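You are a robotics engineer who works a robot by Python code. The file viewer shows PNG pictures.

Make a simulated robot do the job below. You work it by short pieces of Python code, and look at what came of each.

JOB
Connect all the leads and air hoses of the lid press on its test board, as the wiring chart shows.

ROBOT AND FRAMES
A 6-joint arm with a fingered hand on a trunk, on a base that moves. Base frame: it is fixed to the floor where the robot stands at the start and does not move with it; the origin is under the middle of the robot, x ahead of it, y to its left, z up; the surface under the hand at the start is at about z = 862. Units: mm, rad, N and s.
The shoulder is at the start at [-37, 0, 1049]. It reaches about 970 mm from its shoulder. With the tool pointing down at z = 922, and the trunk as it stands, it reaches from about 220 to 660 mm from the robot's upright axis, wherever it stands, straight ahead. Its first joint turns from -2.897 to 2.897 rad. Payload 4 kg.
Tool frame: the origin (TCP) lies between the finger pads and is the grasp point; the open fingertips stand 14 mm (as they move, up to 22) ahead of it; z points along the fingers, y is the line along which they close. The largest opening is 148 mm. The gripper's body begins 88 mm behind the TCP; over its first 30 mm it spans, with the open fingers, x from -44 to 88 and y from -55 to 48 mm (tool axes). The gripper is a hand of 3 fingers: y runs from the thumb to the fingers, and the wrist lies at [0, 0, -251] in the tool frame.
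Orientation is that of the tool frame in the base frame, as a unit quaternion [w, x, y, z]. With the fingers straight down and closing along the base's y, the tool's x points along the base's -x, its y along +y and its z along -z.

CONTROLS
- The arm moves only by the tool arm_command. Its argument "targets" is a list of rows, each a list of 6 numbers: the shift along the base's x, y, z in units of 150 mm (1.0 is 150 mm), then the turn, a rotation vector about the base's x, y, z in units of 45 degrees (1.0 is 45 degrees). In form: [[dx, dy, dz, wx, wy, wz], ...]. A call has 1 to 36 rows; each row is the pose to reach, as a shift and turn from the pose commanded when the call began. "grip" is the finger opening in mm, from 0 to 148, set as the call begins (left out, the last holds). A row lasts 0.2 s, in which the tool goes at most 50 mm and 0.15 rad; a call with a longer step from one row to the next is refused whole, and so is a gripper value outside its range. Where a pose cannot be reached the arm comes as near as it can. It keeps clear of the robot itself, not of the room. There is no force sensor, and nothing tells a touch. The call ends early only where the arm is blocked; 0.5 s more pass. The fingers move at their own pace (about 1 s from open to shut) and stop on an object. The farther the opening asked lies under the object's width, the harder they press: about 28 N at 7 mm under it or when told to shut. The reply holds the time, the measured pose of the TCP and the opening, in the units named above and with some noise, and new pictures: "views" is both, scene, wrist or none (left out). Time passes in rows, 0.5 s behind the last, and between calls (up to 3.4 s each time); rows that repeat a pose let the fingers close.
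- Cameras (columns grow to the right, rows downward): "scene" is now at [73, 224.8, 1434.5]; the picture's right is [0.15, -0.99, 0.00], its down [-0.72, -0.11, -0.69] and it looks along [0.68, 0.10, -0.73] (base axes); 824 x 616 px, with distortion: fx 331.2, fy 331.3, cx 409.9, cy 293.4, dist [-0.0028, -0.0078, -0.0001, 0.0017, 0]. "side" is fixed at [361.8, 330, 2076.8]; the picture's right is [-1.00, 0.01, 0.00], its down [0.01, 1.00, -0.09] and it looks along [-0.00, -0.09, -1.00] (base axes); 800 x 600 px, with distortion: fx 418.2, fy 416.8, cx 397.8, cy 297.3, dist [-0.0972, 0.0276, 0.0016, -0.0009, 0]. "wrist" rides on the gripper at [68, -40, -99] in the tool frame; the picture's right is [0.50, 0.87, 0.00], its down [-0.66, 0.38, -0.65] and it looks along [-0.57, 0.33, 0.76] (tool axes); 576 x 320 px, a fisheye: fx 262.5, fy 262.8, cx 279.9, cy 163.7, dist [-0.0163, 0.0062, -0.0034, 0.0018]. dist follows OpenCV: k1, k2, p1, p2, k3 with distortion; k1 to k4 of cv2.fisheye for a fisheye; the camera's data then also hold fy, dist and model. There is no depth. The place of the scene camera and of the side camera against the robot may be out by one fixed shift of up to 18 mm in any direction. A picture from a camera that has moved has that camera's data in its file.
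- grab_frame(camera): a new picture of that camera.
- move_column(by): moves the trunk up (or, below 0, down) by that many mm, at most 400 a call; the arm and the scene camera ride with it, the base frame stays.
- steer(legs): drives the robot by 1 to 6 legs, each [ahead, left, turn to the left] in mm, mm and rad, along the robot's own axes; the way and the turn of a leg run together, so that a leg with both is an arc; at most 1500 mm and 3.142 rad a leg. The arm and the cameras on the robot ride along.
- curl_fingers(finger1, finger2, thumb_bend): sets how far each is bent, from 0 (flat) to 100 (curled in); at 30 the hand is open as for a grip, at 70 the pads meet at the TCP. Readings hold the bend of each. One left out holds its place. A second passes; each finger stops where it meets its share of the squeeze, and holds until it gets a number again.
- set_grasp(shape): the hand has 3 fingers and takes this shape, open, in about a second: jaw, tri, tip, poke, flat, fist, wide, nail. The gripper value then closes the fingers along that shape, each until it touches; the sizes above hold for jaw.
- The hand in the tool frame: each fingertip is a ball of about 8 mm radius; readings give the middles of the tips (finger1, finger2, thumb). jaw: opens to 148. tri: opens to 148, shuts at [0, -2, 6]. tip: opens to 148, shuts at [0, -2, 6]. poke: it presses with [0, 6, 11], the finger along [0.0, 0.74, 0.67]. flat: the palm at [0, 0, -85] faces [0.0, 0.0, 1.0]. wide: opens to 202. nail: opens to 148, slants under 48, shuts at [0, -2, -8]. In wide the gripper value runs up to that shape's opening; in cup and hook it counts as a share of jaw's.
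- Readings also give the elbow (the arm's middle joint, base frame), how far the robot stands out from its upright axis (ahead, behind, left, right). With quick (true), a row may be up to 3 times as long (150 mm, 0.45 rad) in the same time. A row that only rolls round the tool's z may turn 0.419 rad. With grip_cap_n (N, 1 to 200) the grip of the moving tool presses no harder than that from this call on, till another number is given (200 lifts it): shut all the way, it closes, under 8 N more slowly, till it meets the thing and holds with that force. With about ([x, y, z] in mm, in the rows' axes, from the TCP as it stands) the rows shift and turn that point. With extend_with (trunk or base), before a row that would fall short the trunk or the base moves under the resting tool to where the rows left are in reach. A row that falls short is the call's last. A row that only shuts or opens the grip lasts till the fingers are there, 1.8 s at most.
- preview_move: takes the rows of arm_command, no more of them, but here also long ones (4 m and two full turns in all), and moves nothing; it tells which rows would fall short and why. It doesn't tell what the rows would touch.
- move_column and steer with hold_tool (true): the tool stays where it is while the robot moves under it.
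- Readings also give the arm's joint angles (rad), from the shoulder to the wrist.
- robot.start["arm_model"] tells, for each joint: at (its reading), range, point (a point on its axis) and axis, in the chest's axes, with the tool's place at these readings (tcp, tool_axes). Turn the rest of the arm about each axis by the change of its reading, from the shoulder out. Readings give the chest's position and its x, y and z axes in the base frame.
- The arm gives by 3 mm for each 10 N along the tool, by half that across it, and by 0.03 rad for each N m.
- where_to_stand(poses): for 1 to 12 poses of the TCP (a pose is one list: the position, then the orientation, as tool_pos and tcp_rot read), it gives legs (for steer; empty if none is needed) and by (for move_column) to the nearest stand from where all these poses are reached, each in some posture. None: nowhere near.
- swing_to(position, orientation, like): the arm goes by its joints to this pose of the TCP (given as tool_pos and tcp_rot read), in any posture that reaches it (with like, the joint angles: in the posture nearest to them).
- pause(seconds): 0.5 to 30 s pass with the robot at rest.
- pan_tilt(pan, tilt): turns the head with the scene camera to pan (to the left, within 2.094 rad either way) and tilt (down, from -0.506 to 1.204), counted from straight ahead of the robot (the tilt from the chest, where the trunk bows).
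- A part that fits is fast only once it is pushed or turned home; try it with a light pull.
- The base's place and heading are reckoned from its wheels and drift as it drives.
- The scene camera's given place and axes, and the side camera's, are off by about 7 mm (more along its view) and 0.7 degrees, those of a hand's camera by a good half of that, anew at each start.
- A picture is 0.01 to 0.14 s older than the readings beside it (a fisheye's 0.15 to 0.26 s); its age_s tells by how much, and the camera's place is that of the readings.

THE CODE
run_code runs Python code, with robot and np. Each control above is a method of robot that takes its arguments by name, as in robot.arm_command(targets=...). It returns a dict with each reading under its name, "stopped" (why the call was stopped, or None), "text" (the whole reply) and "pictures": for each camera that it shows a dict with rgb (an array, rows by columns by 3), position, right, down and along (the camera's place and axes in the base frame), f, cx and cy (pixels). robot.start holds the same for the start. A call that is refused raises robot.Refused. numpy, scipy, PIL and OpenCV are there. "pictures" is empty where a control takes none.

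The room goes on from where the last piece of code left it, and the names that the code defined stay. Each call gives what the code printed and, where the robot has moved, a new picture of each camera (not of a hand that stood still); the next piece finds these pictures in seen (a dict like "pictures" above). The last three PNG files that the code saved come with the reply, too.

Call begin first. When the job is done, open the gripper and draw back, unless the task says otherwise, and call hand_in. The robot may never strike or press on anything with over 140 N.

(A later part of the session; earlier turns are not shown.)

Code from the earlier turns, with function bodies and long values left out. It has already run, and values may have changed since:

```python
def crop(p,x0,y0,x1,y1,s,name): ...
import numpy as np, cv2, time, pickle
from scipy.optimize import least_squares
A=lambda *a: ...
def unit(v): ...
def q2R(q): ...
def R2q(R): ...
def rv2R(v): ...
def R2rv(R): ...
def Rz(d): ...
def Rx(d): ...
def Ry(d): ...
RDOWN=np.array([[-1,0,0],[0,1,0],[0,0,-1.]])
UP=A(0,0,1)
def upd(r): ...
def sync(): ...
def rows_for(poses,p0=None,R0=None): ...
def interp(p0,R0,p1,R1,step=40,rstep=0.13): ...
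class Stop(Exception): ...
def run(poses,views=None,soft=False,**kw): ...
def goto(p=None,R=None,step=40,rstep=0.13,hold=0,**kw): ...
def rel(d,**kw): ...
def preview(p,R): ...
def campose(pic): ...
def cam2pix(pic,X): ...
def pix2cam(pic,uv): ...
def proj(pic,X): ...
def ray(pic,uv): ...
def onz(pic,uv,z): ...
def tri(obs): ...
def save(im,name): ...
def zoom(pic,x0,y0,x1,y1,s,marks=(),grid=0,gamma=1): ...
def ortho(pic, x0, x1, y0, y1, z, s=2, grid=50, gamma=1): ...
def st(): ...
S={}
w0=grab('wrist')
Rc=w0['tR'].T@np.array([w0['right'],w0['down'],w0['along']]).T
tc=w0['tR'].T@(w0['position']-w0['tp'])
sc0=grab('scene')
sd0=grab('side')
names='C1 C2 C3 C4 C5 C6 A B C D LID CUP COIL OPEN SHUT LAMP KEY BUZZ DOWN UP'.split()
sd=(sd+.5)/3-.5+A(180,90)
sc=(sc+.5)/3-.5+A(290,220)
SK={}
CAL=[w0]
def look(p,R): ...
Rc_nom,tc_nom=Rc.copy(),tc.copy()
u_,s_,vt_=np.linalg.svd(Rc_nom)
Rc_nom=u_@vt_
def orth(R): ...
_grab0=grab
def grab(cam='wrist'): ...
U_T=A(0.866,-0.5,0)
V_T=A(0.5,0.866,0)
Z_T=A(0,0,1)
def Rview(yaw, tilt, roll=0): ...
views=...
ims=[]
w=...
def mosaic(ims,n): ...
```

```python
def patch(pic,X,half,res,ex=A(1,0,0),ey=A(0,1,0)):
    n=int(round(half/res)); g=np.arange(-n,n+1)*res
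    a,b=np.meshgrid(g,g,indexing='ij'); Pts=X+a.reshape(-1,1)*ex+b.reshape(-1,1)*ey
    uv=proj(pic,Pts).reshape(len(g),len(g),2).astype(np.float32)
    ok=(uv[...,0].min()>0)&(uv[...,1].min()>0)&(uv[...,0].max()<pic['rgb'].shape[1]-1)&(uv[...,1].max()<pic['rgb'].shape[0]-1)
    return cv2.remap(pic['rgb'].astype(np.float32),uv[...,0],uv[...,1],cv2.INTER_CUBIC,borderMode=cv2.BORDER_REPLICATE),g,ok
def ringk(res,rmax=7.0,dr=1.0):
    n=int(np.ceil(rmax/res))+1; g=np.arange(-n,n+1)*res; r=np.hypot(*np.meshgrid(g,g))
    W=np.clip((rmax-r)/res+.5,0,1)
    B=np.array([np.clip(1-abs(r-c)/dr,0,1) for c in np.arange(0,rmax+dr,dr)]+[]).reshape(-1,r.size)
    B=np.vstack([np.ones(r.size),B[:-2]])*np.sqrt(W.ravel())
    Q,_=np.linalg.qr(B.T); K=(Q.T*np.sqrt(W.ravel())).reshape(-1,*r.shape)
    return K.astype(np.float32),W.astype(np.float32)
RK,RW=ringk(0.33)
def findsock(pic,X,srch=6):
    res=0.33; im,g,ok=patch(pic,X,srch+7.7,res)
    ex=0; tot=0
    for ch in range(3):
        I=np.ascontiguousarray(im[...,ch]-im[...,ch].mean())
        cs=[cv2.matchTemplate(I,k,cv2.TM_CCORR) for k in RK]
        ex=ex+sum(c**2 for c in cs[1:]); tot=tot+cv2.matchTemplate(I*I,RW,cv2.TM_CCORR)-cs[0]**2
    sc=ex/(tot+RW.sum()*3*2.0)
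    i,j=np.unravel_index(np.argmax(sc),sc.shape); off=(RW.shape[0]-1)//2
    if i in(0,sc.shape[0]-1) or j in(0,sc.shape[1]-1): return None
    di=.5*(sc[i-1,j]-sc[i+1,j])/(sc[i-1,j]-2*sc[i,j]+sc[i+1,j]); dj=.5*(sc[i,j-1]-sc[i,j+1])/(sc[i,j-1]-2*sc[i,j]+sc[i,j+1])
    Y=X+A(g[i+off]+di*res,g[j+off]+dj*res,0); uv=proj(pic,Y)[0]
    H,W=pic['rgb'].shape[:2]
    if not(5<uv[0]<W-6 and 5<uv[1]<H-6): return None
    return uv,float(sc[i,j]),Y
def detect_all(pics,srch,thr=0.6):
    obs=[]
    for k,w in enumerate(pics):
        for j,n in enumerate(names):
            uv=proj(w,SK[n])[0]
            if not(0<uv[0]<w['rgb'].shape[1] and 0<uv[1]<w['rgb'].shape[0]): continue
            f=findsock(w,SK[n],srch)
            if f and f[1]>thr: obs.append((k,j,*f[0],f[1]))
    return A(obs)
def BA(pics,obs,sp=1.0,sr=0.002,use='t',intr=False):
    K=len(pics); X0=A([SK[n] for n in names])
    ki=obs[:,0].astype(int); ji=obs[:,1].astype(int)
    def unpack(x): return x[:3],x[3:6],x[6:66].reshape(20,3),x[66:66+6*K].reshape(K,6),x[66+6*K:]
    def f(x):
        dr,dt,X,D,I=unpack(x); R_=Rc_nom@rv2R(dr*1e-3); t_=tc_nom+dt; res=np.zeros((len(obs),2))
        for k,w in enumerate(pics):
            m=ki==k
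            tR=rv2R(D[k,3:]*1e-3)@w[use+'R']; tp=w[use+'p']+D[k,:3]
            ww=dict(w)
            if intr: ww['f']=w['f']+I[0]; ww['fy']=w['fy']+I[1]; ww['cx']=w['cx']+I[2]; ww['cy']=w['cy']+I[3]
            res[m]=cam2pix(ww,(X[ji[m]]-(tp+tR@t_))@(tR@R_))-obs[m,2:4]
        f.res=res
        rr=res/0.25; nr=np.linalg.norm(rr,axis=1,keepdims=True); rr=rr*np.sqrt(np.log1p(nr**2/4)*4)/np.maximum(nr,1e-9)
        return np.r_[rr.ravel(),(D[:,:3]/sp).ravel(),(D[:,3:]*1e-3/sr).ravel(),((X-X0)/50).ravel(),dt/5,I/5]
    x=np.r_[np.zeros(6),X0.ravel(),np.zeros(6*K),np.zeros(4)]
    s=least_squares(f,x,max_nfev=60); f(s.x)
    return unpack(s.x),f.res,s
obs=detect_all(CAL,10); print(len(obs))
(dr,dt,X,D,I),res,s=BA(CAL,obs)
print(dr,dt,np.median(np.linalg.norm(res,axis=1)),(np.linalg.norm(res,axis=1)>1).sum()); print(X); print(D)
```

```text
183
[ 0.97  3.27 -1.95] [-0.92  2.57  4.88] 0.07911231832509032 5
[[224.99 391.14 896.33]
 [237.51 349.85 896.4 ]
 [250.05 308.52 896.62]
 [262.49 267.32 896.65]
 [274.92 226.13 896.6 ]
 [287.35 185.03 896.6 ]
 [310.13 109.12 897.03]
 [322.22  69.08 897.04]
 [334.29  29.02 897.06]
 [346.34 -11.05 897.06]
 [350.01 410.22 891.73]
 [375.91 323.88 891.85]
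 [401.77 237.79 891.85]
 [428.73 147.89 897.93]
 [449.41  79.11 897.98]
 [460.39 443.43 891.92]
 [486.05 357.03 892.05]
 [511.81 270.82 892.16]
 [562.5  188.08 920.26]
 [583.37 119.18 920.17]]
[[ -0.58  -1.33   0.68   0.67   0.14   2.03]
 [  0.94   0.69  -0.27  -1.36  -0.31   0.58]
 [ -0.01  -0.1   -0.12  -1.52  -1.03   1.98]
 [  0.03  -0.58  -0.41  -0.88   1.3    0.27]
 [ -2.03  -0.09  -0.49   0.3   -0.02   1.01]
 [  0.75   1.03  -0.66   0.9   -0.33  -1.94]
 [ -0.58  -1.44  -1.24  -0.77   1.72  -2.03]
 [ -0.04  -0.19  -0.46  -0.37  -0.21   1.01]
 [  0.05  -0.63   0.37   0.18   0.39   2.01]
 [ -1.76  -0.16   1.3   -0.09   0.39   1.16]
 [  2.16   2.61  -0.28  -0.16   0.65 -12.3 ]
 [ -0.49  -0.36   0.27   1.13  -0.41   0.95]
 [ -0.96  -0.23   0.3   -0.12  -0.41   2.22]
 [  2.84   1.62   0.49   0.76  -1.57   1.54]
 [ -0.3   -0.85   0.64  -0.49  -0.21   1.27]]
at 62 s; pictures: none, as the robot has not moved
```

```python
SK={n:X[i].copy() for i,n in enumerate(names)}
S['HE']=(Rc_nom@rv2R(dr*1e-3),tc_nom+dt)
obs=detect_all(CAL,4.5,0.7); print(len(obs))
for use in 'tc':
    (dr,dt,X,D,I),res,s=BA(CAL,obs,use=use,intr=False)
    print(use,dr,dt,I,np.median(np.linalg.norm(res,axis=1)),(np.linalg.norm(res,axis=1)>1).sum(),D.std(0)); print(X[[0,5,9,15,19]]); 
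    cov=np.linalg.inv(s.jac.T@s.jac); print('sd',np.sqrt(np.diag(cov))[:9])
print(D)
(dr2,dt2,X2,D2,I2),res,s=BA(CAL,obs,use='c',intr=True); print(dr2,dt2,I2,np.median(np.linalg.norm(res,axis=1)))
```

```text
202
t [ 0.9   3.42 -2.2 ] [-1.21  2.01  4.55] [0. 0. 0. 0.] 0.07819696673846079 1 [1.02 0.93 0.6  0.83 0.72 3.58]
[[225.53 390.67 896.78]
 [287.85 184.74 897.2 ]
 [346.91 -11.38 897.44]
 [460.73 442.99 892.4 ]
 [583.77 118.95 920.66]]
sd [1.18 1.57 2.09 0.52 0.56 1.57 0.74 0.83 1.51]
c [-1.05  5.99 -6.27] [-0.64  1.23  3.06] [0. 0. 0. 0.] 0.08811074266486785 2 [0.63 0.71 0.95 1.46 1.36 3.26]
[[224.63 391.79 897.31]
 [287.98 185.91 897.94]
 [347.9  -10.09 898.1 ]
 [459.9  445.03 893.44]
 [584.14 121.28 922.  ]]
sd [1.19 1.58 2.09 0.52 0.56 1.57 0.75 0.84 1.51]
[[ 0.37  0.39 -0.02  0.91 -0.23  1.76]
 [ 0.53  1.05 -2.6  -2.14  0.86  1.19]
 [ 0.24  0.06 -0.21 -2.39 -0.66  1.23]
 [ 0.08  0.52  1.72 -1.54 -1.37  0.83]
 [ 0.15 -0.66  0.58  2.01 -1.79 -0.93]
 [-0.15 -0.71  0.16  1.04 -0.55 -2.13]
 [ 0.83 -0.22  0.63  1.56  1.18 -2.58]
 [ 0.14  0.76 -0.64  0.67  0.84  0.53]
 [-0.69  0.12 -0.71 -1.5  -0.51  4.34]
 [-1.45 -1.14  1.1  -1.55 -0.66  1.22]
 [ 1.05  1.29 -0.6  -0.52 -0.27 -9.89]
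 [-0.61 -0.52  0.47  2.02  3.12 -1.88]
 [ 0.33 -0.82 -0.27 -0.35 -2.6   4.21]
 [-0.77 -0.55 -0.13 -0.38  0.37  0.72]
 [-0.04  0.42  0.51  1.12  1.26 -0.15]]
[ 1.15  7.92 -6.34] [-1.14  1.73  3.77] [-1.08 -1.37  0.69 -0.68] 0.07814465226529999
at 62 s; pictures: none, as the robot has not moved
```

```python
(dr,dt,X,D,I),res,s=BA(CAL,obs,use='t')
SK={n:X[i].copy() for i,n in enumerate(names)}; SK0={n:v.copy() for n,v in SK.items()}
S['HE']=(Rc_nom@rv2R(dr*1e-3),tc_nom+dt)
goto([420,50,1060],Rview(-20,10))
goto([540,-110,1020],Rview(0,10))
goto([550,-120,950],Rview(0,10),hold=2); w1=grab(); st()
save(zoom(w1,0,0,576,320,2.5),'a.png')
goto([540,-130,940],Rview(60,10),hold=2); w2=grab(); st()
save(zoom(w2,0,0,576,320,2.5),'b.png')
```

```text
p [ 549.7 -121.2  952.4] err [-0.3 -1.2  2.4] rerr [ 0.1   0.18 -0.15] q [0.202, 0.661, 0.0, 1.052, 0.003, 1.426, -1.248] tips [[95.4, 54.7, -11.5], [-95.3, 55.3, -12.0], [0.6, -109.8, -12.6]] t 66.8
p [ 540.  -131.3  941.3] err [ 0.  -1.3  1.3] rerr [0.04 0.18 0.12] q [0.164, 0.553, 0.0, 1.281, -0.145, 1.197, -2.201] tips [[95.4, 54.7, -11.5], [-95.3, 55.3, -12.0], [0.6, -109.8, -12.6]] t 69.0
at 69 s; pictures: scene, wrist, side, a.png, b.png
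```

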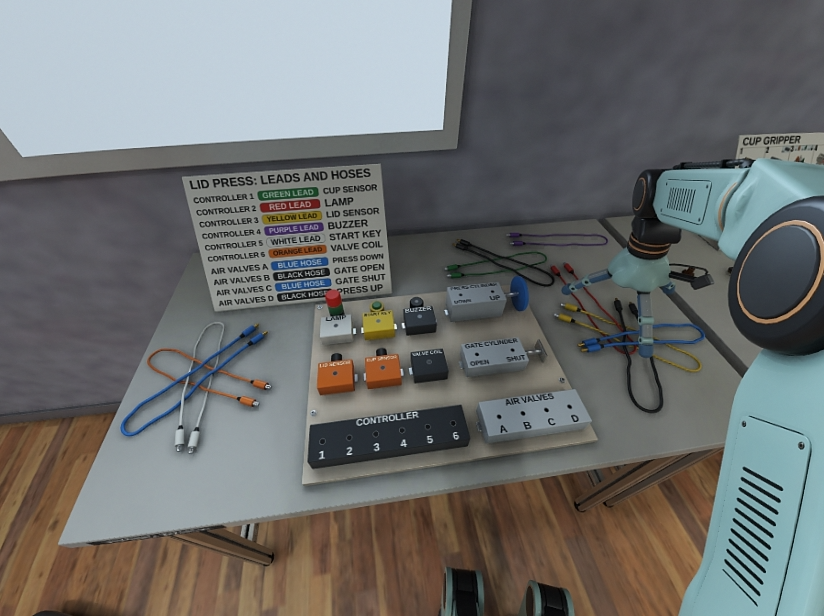

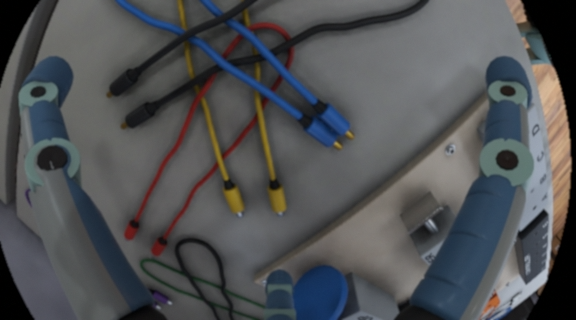

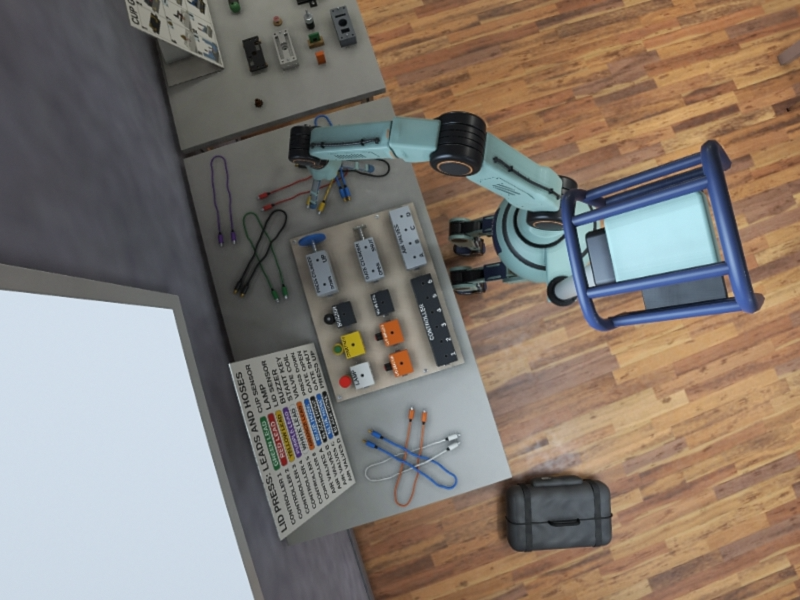

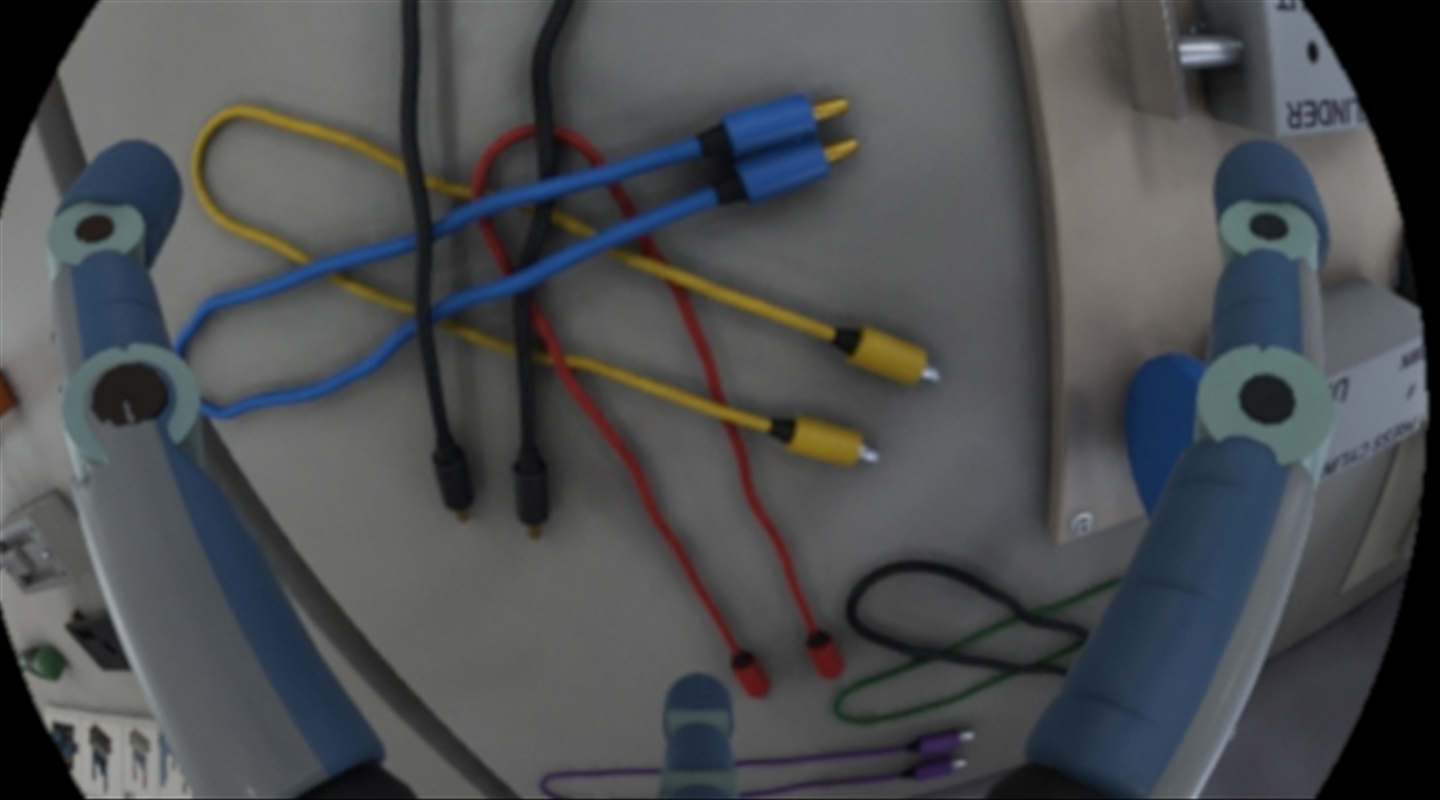

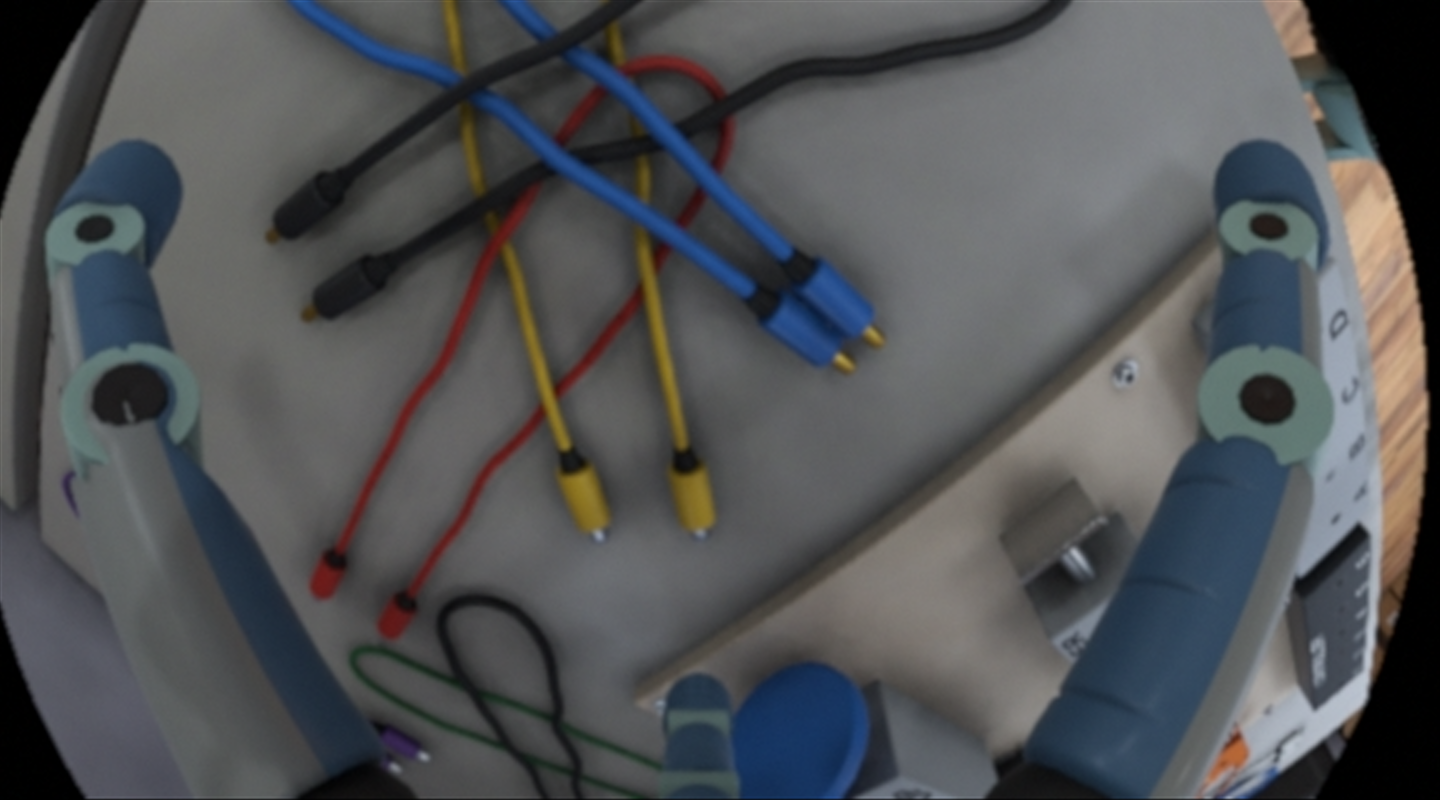

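```python
for nm,a,b in [('y1 neck',(834,335),(683,452)),('y2 neck',(770,426),(568,452)),('y1 tip',(938,377),(701,538)),('y2 tip',(877,458),(600,539)),('b1 tip',(848,104),(881,343)),('b2 tip',(857,145),(851,369)),('k1',(464,518),(269,238)),('k2',(534,535),(305,316)),('screw',(1083,523),(661,708))]:
    print(nm,*tri([(w1,A(a)/2.5),(w2,A(b)/2.5)]))
save(np.hstack([ortho(w,480,660,-180,-20,860,4,20) for w in (w1,w2)]),'a.png')
```

```text
y1 neck [577.84 -75.71 862.28] [0.27 0.27]
y2 neck [612.81 -95.63 862.83] [0.04 0.04]
y1 tip [595.38 -33.42 856.76] [0.53 0.53]
y2 tip [630.92 -52.02 856.42] [0.72 0.72]
b1 tip [501.69 -74.58 852.66] [0.17 0.17]
b2 tip [514.81 -71.13 853.51] [0.12 0.12]
k1 [ 659.84 -218.8   859.61] [0.23 0.23]
k2 [ 665.56 -188.49  862.01] [0.34 0.34]
screw [671.36  59.38 858.14] [0.3 0.3]
at 69 s; pictures: a.png
```

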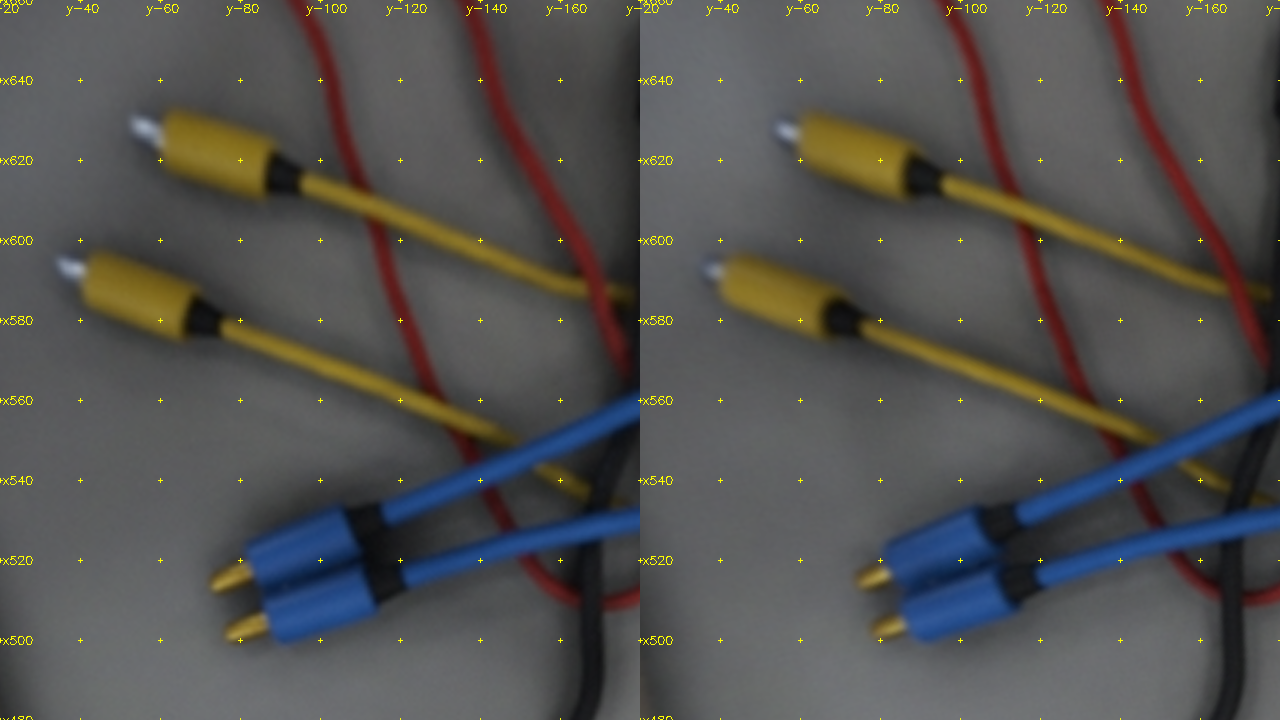

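```python
lib2=r'''
AM=robot.start['arm_model']; JI=[0,1,3,4,5,6]
Q0=A(AM['at'])[JI]; QR=A(AM['range'])[JI]; JP=A(AM['point'])[JI]; JA=A([unit(a) for a in A(AM['axis'])[JI]])
TCP0=A(AM['tcp']); TR0=orth(A(AM['tool_axes']).T)
def rod(a,t):
    K=np.array([[0,-a[2],a[1]],[a[2],0,-a[0]],[-a[1],a[0],0]]); return np.eye(3)+np.sin(t)*K+(1-np.cos(t))*K@K
def chest():
    r=S['r']; return A(r['chest position']),orth(A(r['chest axes']).T)
def qnow(): return A(S['r']['joint angles'])[JI]
def fk(q,ch=None,full=False):
    t,R=ch or chest(); t=t.copy(); pts=[];axs=[]
    for i in range(6):
        pts.append(t+R@JP[i]); axs.append(R@JA[i])
        Ri=rod(JA[i],q[i]-Q0[i]); t=t+R@(JP[i]-Ri@JP[i]); R=R@Ri
    p=t+R@TCP0; Rt=R@TR0
    return (p,Rt,A(pts),A(axs)) if full else (p,Rt)
def ik(p,R,q0=None,ch=None,it=60):
    q=(qnow() if q0 is None else A(q0)).copy(); ch=ch or chest()
    for _ in range(it):
        pp,RR,pts,axs=fk(q,ch,True); e=np.r_[(p-pp)/300,R2rv(R@RR.T)]
        if np.linalg.norm(e)<1e-4: return q,True
        J=np.vstack([np.cross(axs,pp-pts).T/300,axs.T])
        dq=J.T@np.linalg.solve(J@J.T+1e-4*np.eye(6),e); m=np.abs(dq).max()
        q=q+dq*min(1,0.35/max(m,1e-9))
    return q,False
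def margin(q): return float(np.minimum(q-QR[:,0],QR[:,1]-q).min())
def wrap(q): return (q+np.pi)%(2*np.pi)-np.pi
def iks(p,R,ch=None):
    ch=ch or chest(); wc=ch[1].T@(p-251*R[:,2]-ch[0]); a=-np.arctan2(wc[1],wc[0]-30)
    q,ok=ik(A(p),R,[a,0.4,1.5,0.1,1.0,0],ch,100)
    if not ok: return []
    q=wrap(q); q2=wrap(q*A(1,1,1,1,-1,1)+A(0,0,0,np.pi,0,np.pi)); q2,ok2=ik(A(p),R,q2,ch)
    return sorted([q]+([wrap(q2)] if ok2 else []),key=lambda q:abs(q[3]))
def checkpath(poses,q0=None,ch=None):
    q=qnow() if q0 is None else q0; qs=[q]
    for p,R in poses:
        q,ok=ik(p,R,q,ch); qs.append(q)
        if not ok: return False,-9,9,A(qs)
    qs=A(qs); return True,min(margin(q) for q in qs[1:]),float(np.abs(np.diff(qs,axis=0)).max()),qs
W_T=A(0.8660254,0.5,0); P_T=np.cross(W_T,Z_T)
def Rplug(a,side,phi):
    # a: plug axis (to the pin) in the world; side: world direction (square to a) on which finger1 lies
    a=unit(a); side=unit(side-a*(a@side)); f=np.radians(phi)
    z=np.cos(f)*a-np.sin(f)*side; w=np.sin(f)*a+np.cos(f)*side
    return np.array([w,np.cross(w,z),z]).T@np.array([W_T,P_T,Z_T])
def hd(d): return A(np.cos(np.radians(d)),np.sin(np.radians(d)),0)
'''
open('lib2.py','w').write(lib2); exec(lib2)
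print(fk(qnow())[0],S['p'],S['r']['chest position'],S['r']['chest axes'])
for c in CAL[::3]: print(fk(A(c['q'])[JI])[0]-c['tp'])
# finger1 joints from earlier wrist pictures
Rh,th=S['HE']
def ray_tool(uv): return th,Rh@pix2cam(w1,uv)[0]
for nm,uv in [('DIP20',(336,128.5)),('PIP20',(397.5,161.5)),('nailDIP',(356,128.5)),('nailPIP',(434.5,154)),('openDIP',(446,89)),('openPIP',(466,153))]:
    C,d=ray_tool(A(uv)); n=A(0.5,-0.866,0)
    for off in (8,10):
        X=C+d*(off-n@C)/(n@d); print(nm,off,'r %.1f z %.1f'%(X@W_T,X[2]))
for psi in range(-180,180,30):
    print(psi,[(q,round(margin(q),2)) for q in iks(A(600,-150,860),Rplug(hd(psi),UP,45))])
```

```text
[ 540.17 -131.29  942.35] [ 540.  -131.3  941.3] [-67.0, 0.0, 1054.1] [[0.9839, 0.0, -0.1789], [0.0, 1.0, 0.0], [0.1789, 0.0, 0.9839]]
[-0.07 -1.9   1.44]
[-0.33 -0.88 -0.42]
[-0.61 -1.   -1.1 ]
[-0.32  0.47  1.78]
[-0.51 -0.4   0.5 ]
DIP20 8 r 30.4 z -8.5
DIP20 10 r 30.6 z -11.4
PIP20 8 r 46.1 z -38.0
PIP20 10 r 45.9 z -39.9
nailDIP 8 r 37.8 z -13.8
nailDIP 10 r 37.8 z -16.5
nailPIP 8 r 57.7 z -41.3
nailPIP 10 r 57.1 z -43.0
openDIP 8 r 77.8 z -13.6
openDIP 10 r 76.5 z -16.3
openPIP 8 r 66.5 z -46.0
openPIP 10 r 65.6 z -47.7
-180 []
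-150 []
-120 []
-90 [(array([-0.04,  0.84,  1.2 , -0.89,  1.16,  3.13]), -0.13), (array([-0.04,  0.84,  1.2 ,  2.25, -1.16, -0.01]), 0.61)]
-60 [(array([-0.01,  0.63,  1.63, -1.28,  0.7 ,  3.14]), -0.14), (array([-0.01,  0.63,  1.63,  1.86, -0.7 , -0.  ]), 0.93)]
-30 [(array([ 0.13,  0.53,  1.87,  0.98, -0.31,  0.39]), 0.69), (array([ 0.13,  0.53,  1.87, -2.16,  0.31, -2.75]), 0.25)]
0 [(array([ 0.32,  0.53,  1.89, -0.9 , -0.34,  1.73]), 0.68), (array([ 0.32,  0.53,  1.89,  2.25,  0.34, -1.41]), 0.61)]
30 [(array([ 0.46,  0.63,  1.67,  1.41,  0.71, -1.08]), 0.89), (array([ 0.46,  0.63,  1.67, -1.73, -0.71,  2.07]), 0.89)]
60 [(array([ 0.51,  0.83,  1.26,  1.  ,  1.15, -1.06]), 0.86), (array([ 0.51,  0.83,  1.26, -2.14, -1.15,  2.08]), 0.72)]
90 [(array([ 0.48,  1.19,  0.5 ,  0.76,  1.7 , -1.07]), 0.3), (array([ 0.48,  1.19,  0.5 , -2.38, -1.7 ,  2.07]), 0.3)]
120 []
150 []
at 69 s; pictures: none, as the robot has not moved
```

```python
goto([500,-130,1080],Rview(30,0))
for by in (-90,-90):
    r=upd(robot.move_column(by=by,hold_tool=True)); print(r['tool_pos'],r['chest position'],r['chest axes'],r['trunk travel left (down, up)'],r['stands out'],r['joint angles'])
sync()
s1=grab('scene'); print(s1['position'])
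r=robot.where_to_stand(poses=[list(A(870,30,860))+R2q(Rplug(hd(100),UP,45))]); print(r['text'])
```

```text
[499.7, -132.3, 1080.0] [-62.9, 0.4, 966.1] [[0.9774, 0.0, -0.2115], [0.0, 1.0, 0.0], [0.2115, 0.0, 0.9774]] [-110.0, 207.0] [608.0, 317.0, 333.0, 260.0] [0.29, 0.271, 0.0, 1.038, 0.061, 1.625, -1.85]
[499.7, -132.0, 1079.5] [-44.4, -0.4, 871.8] [[0.97, 0.0, -0.243], [0.0, 1.0, 0.0], [0.243, 0.0, 0.97]] [-20.0, 297.0] [608.0, 310.0, 333.0, 260.0] [0.33, 0.297, 0.0, 0.658, 0.086, 1.95, -1.859]
[ 119.   224.7 1249.4]
legs: [[300.0, -75.0, 0.0], [0.0, 0.0, 0.262]]
by: 100.0
at 74 s; pictures: scene, wrist, side
```

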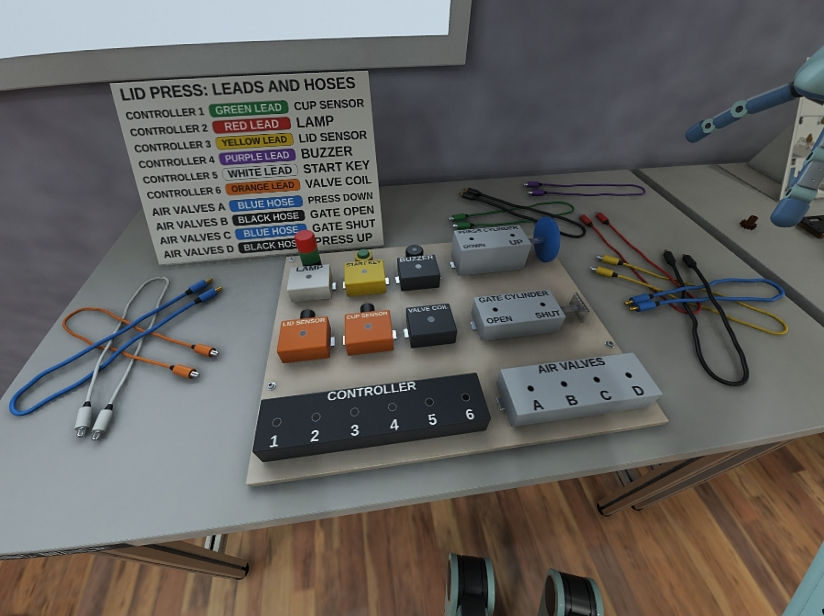

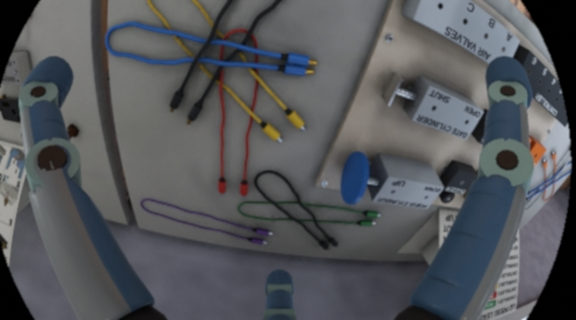

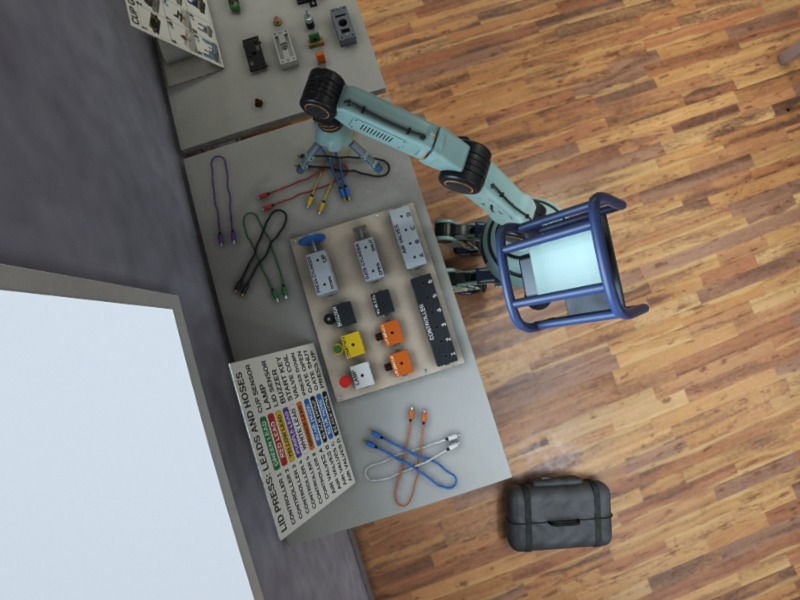

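```python
r=upd(robot.move_column(by=180,hold_tool=True)); sync(); print(r['chest position'],r['tool_pos'])
upd(robot.set_grasp(shape='jaw'))
goto([430,-100,1000],Rview(30,0),grip=20)
goto([430,-100,885],hold=2)
def tipsw(): return S['p']+A(S['r']['fingertips'])@S['R'].T
for z in [876,872,870,868,866,864,862,860,859,858]:
    goto([430,-100,z],step=5); T=tipsw()
    print(z,round(S['p'][2],1),T[:,2],A(S['r']['fingertips'])[:,2])
    if T[:,2].mean()-(z-6)>4.5: break
wt=grab(); save(zoom(wt,130,40,430,240,4),'a.png')
goto([430,-100,900])
```

```text
[-66.9, 0.5, 1054.0] [498.9, -131.9, 1079.2]
876 877.9 [871.77 871.33 871.9 ] [6.1 6.6 6. ]
872 872.9 [866.8 866.3 866.9] [6.1 6.6 6. ]
870 871.2 [865.12 864.62 865.16] [6.1 6.6 6. ]
868 869.9 [863.77 863.33 863.9 ] [6.1 6.6 6. ]
866 865.9 [859.77 859.33 859.9 ] [6.1 6.6 6. ]
864 866.2 [860.07 859.63 860.2 ] [6.1 6.6 6. ]
862 865.3 [859.17 858.73 859.3 ] [6.1 6.6 6. ]
860 865.1 [860.61 858.6  859.1 ] [4.4 6.6 6. ]
at 86 s; pictures: scene, wrist, side, a.png
```

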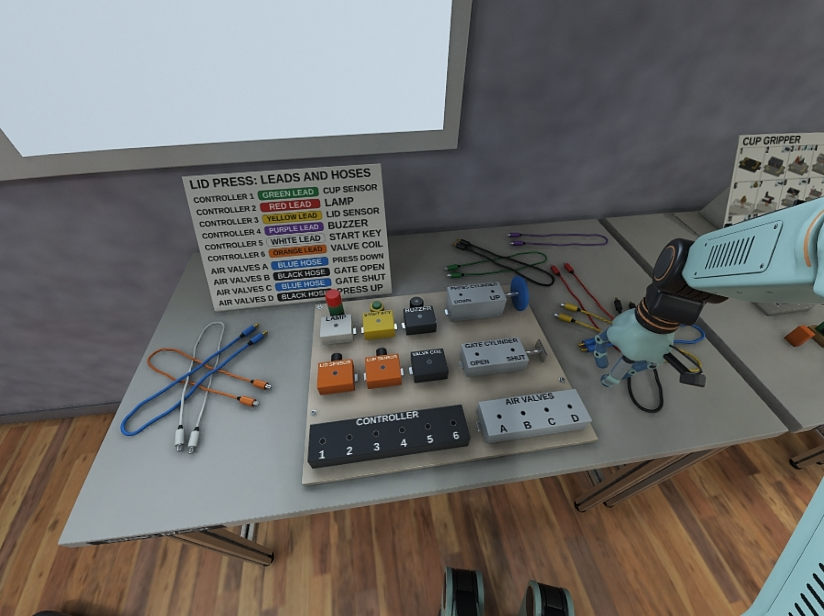

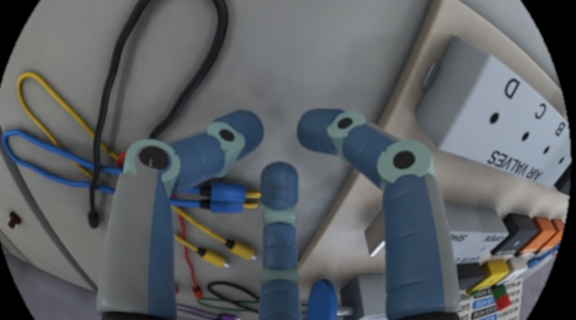

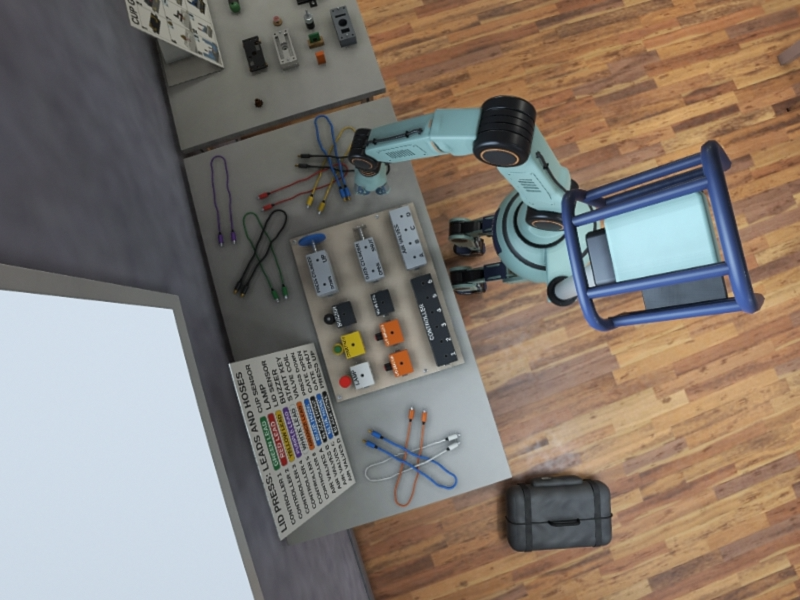

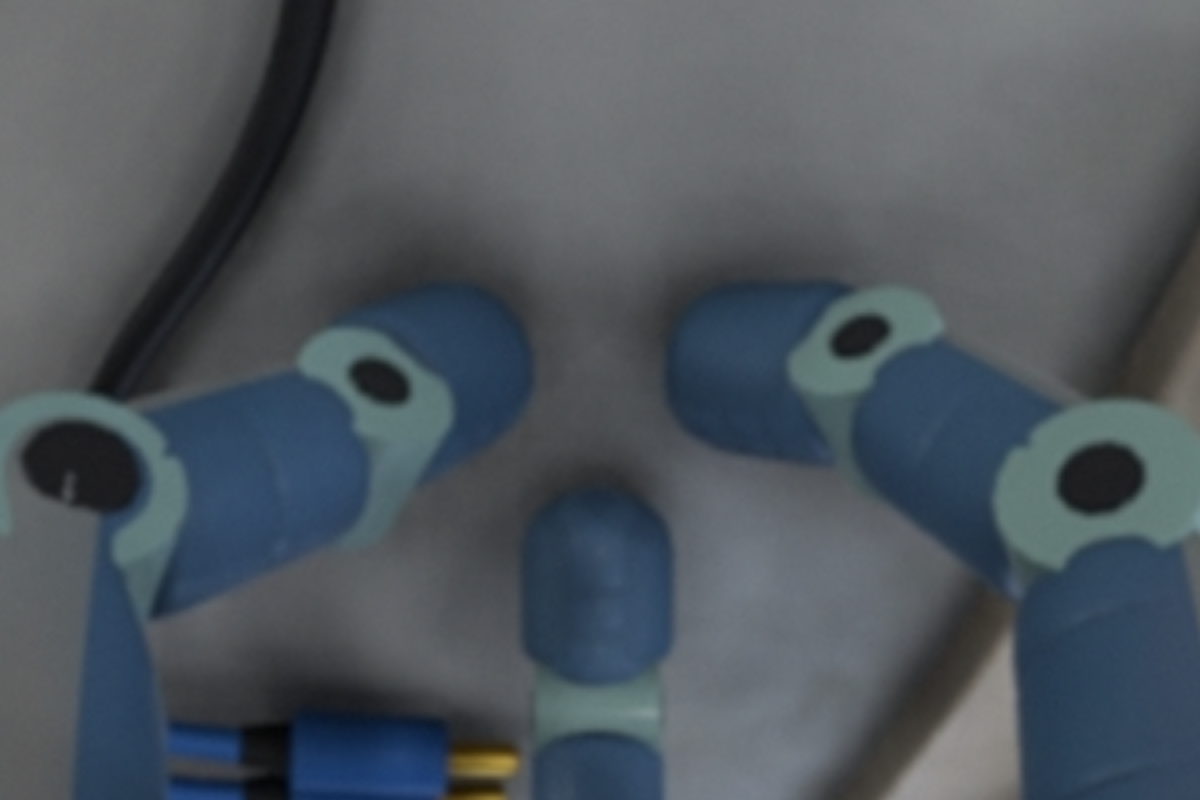

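```python
lib3=r'''
ZT=850.0
DIM={'lead':dict(rb=7.0,lb=26.,rp=2.4,lp=10.,lc=8.,r1=5.,r2=3.,rc=2.2),'hose':dict(rb=6.5,lb=26.,rp=2.6,lp=10.,lc=8.,r1=5.,r2=4.,rc=3.0)}
def plug_edges(F,a,D,C,cable=14):
    out=[]
    def fr(s):
        X=F+s*a; v=C-X; v=v-a*(a@v); d=np.linalg.norm(v); v=v/d; return X,v,np.cross(a,v),d
    def side(ss,rs,part):
        for s,r in zip(ss,rs):
            X,v,b,d=fr(s)
            for sg in(1,-1):
                n=r/d*v+sg*np.sqrt(max(1-(r/d)**2,0))*b; out.append((X+r*n,a,n,part))
    def arc(s,r,sv,sa,part):
        X,v,b,d=fr(s)
        for t in np.radians([-65,-45,-25,25,45,65] if part==0 else [0]):
            n=sv*np.cos(t)*v+np.sin(t)*b; out.append((X+r*n,np.cross(a,n),sa*a,part))
    ca=a@unit(C-F); ta=abs(ca)/np.sqrt(1-ca*ca)
    side(np.linspace(-D['lb']+2,-2,10),[D['rb']]*10,0)
    s0=1.5+(np.sqrt(D['rb']**2-D['rp']**2)*ta if ca<0 else 0)
    ss=[s for s in np.arange(1.5,D['lp']-2.4,1.2) if s>=s0]; side(ss,[D['rp']]*len(ss),1)
    s0=1.5+(5*ta if ca>0 else 0)
    ss=[s for s in np.arange(1.5,D['lc']-1,1.5) if s>=s0]; side([-D['lb']-s for s in ss],[D['r1']+(D['r2']-D['r1'])*s/D['lc'] for s in ss],2)
    ss=np.arange(3,cable,2.5); side(-D['lb']-D['lc']-ss,[D['rc']]*len(ss),3)
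    arc(0,D['rb'],-1 if ca>0 else 1,1,0); arc(-D['lb'],D['rb'],1 if ca>0 else -1,-1,0)
    if ca>0 or D['lp']>D['rb']*ta+1:
        X,v,b,d=fr(D['lp']-1.5); vv=unit(C-X); n=unit(a-vv*(a@vv)); out.append((X+1.5*n,b,n,4))
    return A([o[0] for o in out]),A([o[1] for o in out]),A([o[2] for o in out]),np.array([o[3] for o in out])
def edge_geo(pic,F,a,D):
    C,_=campose(pic); X,T,N,part=plug_edges(F,a,D,C)
    uv=proj(pic,X); t=proj(pic,X+0.1*T)-uv; n=np.c_[-t[:,1],t[:,0]]; n/=np.linalg.norm(n,axis=1,keepdims=True)
    n*=np.sign(((proj(pic,X+0.1*N)-uv)*n).sum(1)+1e-12)[:,None]
    return X,uv,n,part
def finger_caps(pic):
    caps=[]
    for t,d in zip(A(pic['tips']),[A(.866,.5,0),A(-.866,.5,0),A(0,-1,0)]):
        r=t@d
        f=np.clip((r-17)/65,-0.2,1.3)
        dip=d*(r+13.5-18*f)+Z_T*(t[2]-16-5*f); pip=d*(46+20*f)+Z_T*(-39-8*f); mcp=d*38-Z_T*90
        caps+=[(t,dip,10.5),(dip,pip,10.5),(pip,mcp,11)]
    return [(pic['tp']+pic['tR']@p,pic['tp']+pic['tR']@q,r) for p,q,r in caps]
def occluded(pic,X,pad=0.5):
    C,_=campose(pic); X=np.atleast_2d(X); occ=np.zeros(len(X),bool)
    if pic.get('tips') is None: return occ
    d=X-C; L=np.linalg.norm(d,axis=1); d=d/L[:,None]
    for p,q,r in finger_caps(pic):
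        for s in np.linspace(0,1,8):
            c=p+(q-p)*s-C; t=d@c; h=np.sqrt(np.maximum(c@c-t*t,0))
            occ|=(h<r+pad)&(t-np.sqrt(np.maximum(r*r-h*h,0))<L+1)
    return occ
def fitplug(pics,F,a,kind,prior=None,srch=(5,3,2,1.5),free=(),verbose=False,D=None):
    D=dict(D or DIM[kind]); F=A(F).copy(); a=unit(a); F00,a00=F.copy(),a.copy()
    imgs=[cv2.GaussianBlur(p['rgb'].astype(np.float32),(0,0),0.5) for p in pics]
    for sr in srch:
        meas=[]
        for pic,im in zip(pics,imgs):
            X,uv,n,part=edge_geo(pic,F,a,D); ts=np.arange(-sr-1,sr+1.01,0.25)
            pp=(uv[:,None,:]+ts[None,:,None]*n[:,None,:]).astype(np.float32)
            pr=cv2.remap(im,pp[...,0],pp[...,1],cv2.INTER_CUBIC,borderMode=cv2.BORDER_REPLICATE)
            g=np.linalg.norm(pr[:,4:]-pr[:,:-4],axis=2); tt=ts[2:-2]
            k=np.argmax(g*np.exp(-.5*(tt/(sr*0.9))**2),axis=1); off=np.zeros(len(k)); wt=np.zeros(len(k))
            for i in range(len(k)):
                j=k[i]
                while 0<j<len(tt)-1 and max(g[i,j-1],g[i,j+1])>g[i,j]: j+=1 if g[i,j+1]>g[i,j-1] else -1
                if j in(0,len(tt)-1): continue
                lo,hi=max(j-3,0),min(j+4,len(tt)); ww=np.maximum(g[i,lo:hi]-0.6*g[i,j],0)
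                off[i]=(ww*tt[lo:hi]).sum()/max(ww.sum(),1e-9); wt[i]=np.clip((g[i,j]-3)/12,0,1)
            wt[occluded(pic,X)]=0; wt*=A([1,1,.6,.5,2])[part]
            H,W=im.shape[:2]; wt[(uv[:,0]<3)|(uv[:,1]<3)|(uv[:,0]>W-4)|(uv[:,1]>H-4)]=0
            meas.append((uv+off[:,None]*n,n,wt,X,part))
        e1=unit(np.cross(a,[0.3,0.2,0.9])); e2=np.cross(a,e1); Cn=F-13*a
        def pose(x):
            R=rv2R((x[3]*e1+x[4]*e2)/30); return Cn+x[:3]+R@(F-Cn),R@a,R
        Js=[]
        for k in free:
            D2=dict(D); D2[k]+=1e-3; Jk=[]
            for pic,m in zip(pics,meas):
                X2=plug_edges(F,a,D2,campose(pic)[0])[0]; Jk.append((X2-m[3])/1e-3 if len(X2)==len(m[3]) else 0*m[3])
            Js.append(Jk)
        def f(x):
            F2,a2,R=pose(x); rs=[]
            for i,(pic,(q,n,wt,X,part)) in enumerate(zip(pics,meas)):
                X2=X+sum(x[5+k]*Js[k][i] for k in range(len(free)))
                r=((proj(pic,Cn+x[:3]+(X2-Cn)@R.T)-q)*n).sum(1)/0.5
                c=max(sr/1.5,1); rs.append(wt*np.sign(r)*c*np.sqrt(np.log1p((r/c)**2)))
            rs.append((F2-F00)/15); rs.append((a2-a00)/0.5); rs.append(x[5:]/3)
            if prior: rs.append(prior(F2,a2))
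            return np.concatenate(rs)
        s=least_squares(f,np.zeros(5+len(free)),max_nfev=25)
        F,a,_=pose(s.x)
        for k,key in enumerate(free): D[key]+=s.x[5+k]
    if verbose: print('cost %.1f n %d'%(s.cost,sum((m[2]>0.2).sum() for m in meas)),{k:round(D[k],2) for k in free})
    return F,a,D
def showplug(pic,F,a,kind,half=40,s=6,D=None,gamma=1,marks=()):
    D=D or DIM[kind]; X,uv,n,part=edge_geo(pic,F,a,D); c=proj(pic,F-10*a)[0]
    x0,y0=int(c[0]-half),int(c[1]-half); im=zoom(pic,x0,y0,x0+2*half,y0+2*half,s,marks=marks,grid=10 if half<=45 else 20,gamma=gamma)
    oc=occluded(pic,X)
    for p,o in zip(uv,oc): cv2.circle(im,(int(round((p[0]-x0)*s)),int(round((p[1]-y0)*s))),1,(255,0,0) if o else (0,255,255),-1)
    return im
def pa(F,a): return 'F %s heading %.1f pitch %.1f'%(F,np.degrees(np.arctan2(a[1],a[0])),np.degrees(np.arcsin(a[2])))
'''
open('lib3.py','w').write(lib3); exec(lib3)
ims=[]
for kind,tip,neck in [('lead',A(595.4,-33.4,856.8),A(577.8,-75.7,862.3)),('lead',A(630.9,-52,856.4),A(612.8,-95.6,862.8)),('hose',A(659.8,-218.8,859.6),A(617,-219,866)),('hose',A(514.8,-71.1,853.5),A(532,-114,859))]:
    a=unit(tip-neck); F,a,D=fitplug([w1,w2],tip-10*a,a,kind,free=('rb','lb','rp','lp','rc'),verbose=True,srch=(4,3,2,1.5,1.5))
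    print(pa(F,a)); ims+=[showplug(w,F,a,kind,D=D,half=36,s=5) for w in (w1,w2)]
save(mosaic(ims,4),'a.png')
```

```text
cost 13.1 n 90 {'rb': np.float64(6.55), 'lb': np.float64(23.31), 'rp': np.float64(2.82), 'lp': np.float64(14.8), 'rc': np.float64(2.86)}
F [591.2  -44.15 856.28] heading 64.0 pitch -21.3
cost 16.7 n 99 {'rb': np.float64(6.25), 'lb': np.float64(23.59), 'rp': np.float64(2.22), 'lp': np.float64(14.72), 'rc': np.float64(2.39)}
F [625.8  -63.95 858.32] heading 62.7 pitch -17.6
cost 7.6 n 106 {'rb': np.float64(6.48), 'lb': np.float64(24.03), 'rp': np.float64(2.57), 'lp': np.float64(13.23), 'rc': np.float64(-2.6)}
F [ 646.82 -217.34  862.82] heading -5.1 pitch -9.7
cost 21.6 n 112 {'rb': np.float64(5.23), 'lb': np.float64(24.86), 'rp': np.float64(1.49), 'lp': np.float64(15.81), 'rc': np.float64(2.31)}
F [518.63 -85.06 859.15] heading 106.5 pitch -25.7
at 86 s; pictures: a.png
```

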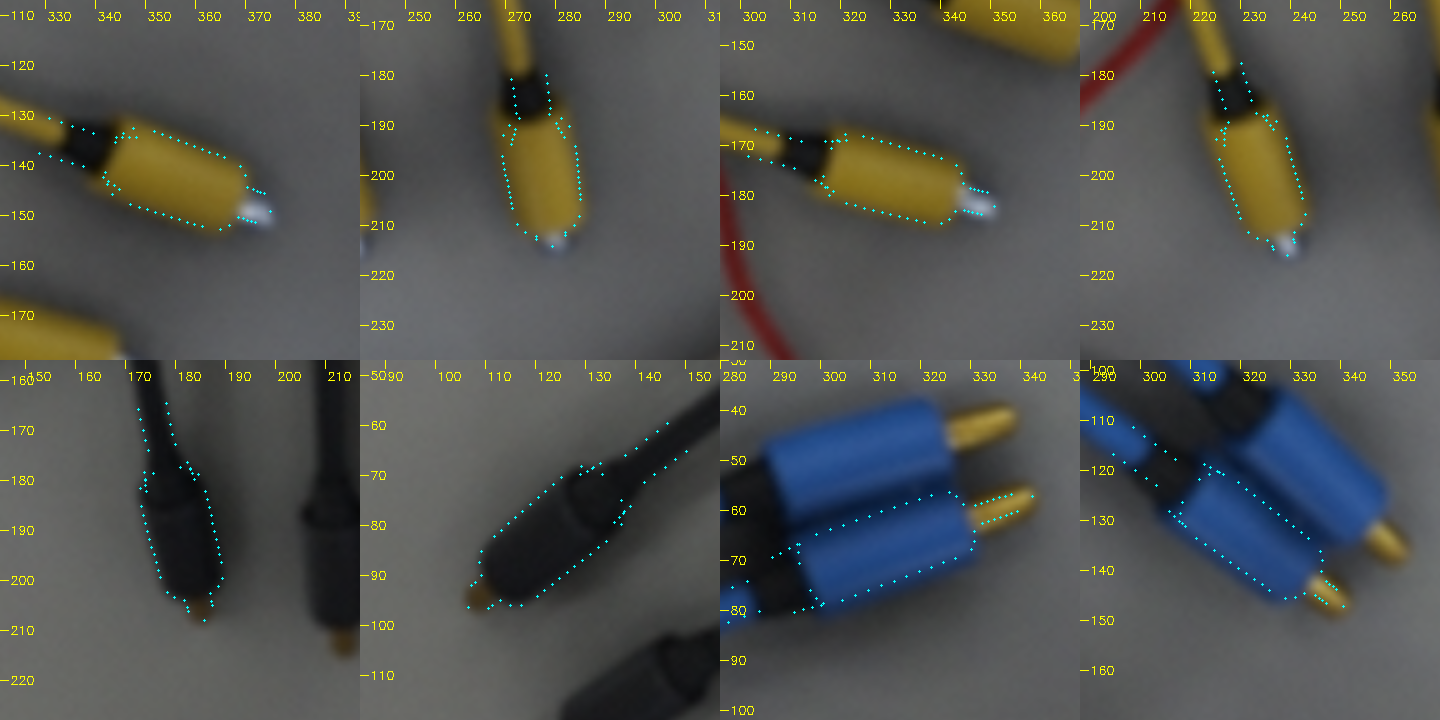

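```python
def curl(f1=None,f2=None,th=None):
    a={k:float(v) for k,v in (('finger1',f1),('finger2',f2),('thumb_bend',th)) if v is not None}
    r=upd(robot.curl_fingers(**a)); return r
DIRS=A([A(.866,.5,0),A(-.866,.5,0),A(0,-1,0)])
def fr():
    T=A(S['r']['fingertips']); print('r',(T*DIRS).sum(1),'z',T[:,2],'bend',S['r']['bend'],'world z',tipsw()[:,2])
M_T=-9.5*W_T+6*Z_T
def safego(p,R,**kw):
    ps=interp(S['cp'],S['cR'],A(p),R); ok,m,dq,qs=checkpath(ps)
    if not ok or m<0.03 or dq>0.5: print('path not ok',ok,m,dq,qs[-1]); raise Stop()
    return goto(p,R,**kw)
goto([480,-100,960])
curl(45,60,60); fr()
Rg=Rplug(hd(67.5),UP,45); G=A(586,-55,859.5)
safego(G-Rg@M_T+A(0,0,70),Rg); goto(G-Rg@M_T+A(0,0,30),hold=2); st(); fr()
w=grab(); save(zoom(w,130,20,430,240,4,marks=proj(w,G)),'a.png')
save(ortho(w,540,640,-110,-10,858,6,10),'b.png')
```

```text
r [52.6  26.11 28.  ] z [6.3 6.2 5.6] bend [46.0, 60.0, 59.0] world z [955.95 956.03 956.54]
p [588.1 -51.3 901.9] err [1.15 1.41 1.44] rerr [ 0.23 -0.03 -0.01] q [0.38, 0.681, 0.0, 1.405, 0.983, 1.134, -1.063] tips [[45.5, 26.4, 6.3], [-22.7, 12.9, 6.2], [0.1, -28.0, 5.6]] t 92.0
r [52.6  26.11 28.  ] z [6.3 6.2 5.6] bend [45.0, 60.0, 59.0] world z [934.8  888.13 888.1 ]
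at 92 s; pictures: scene, wrist, side, a.png, b.png
```

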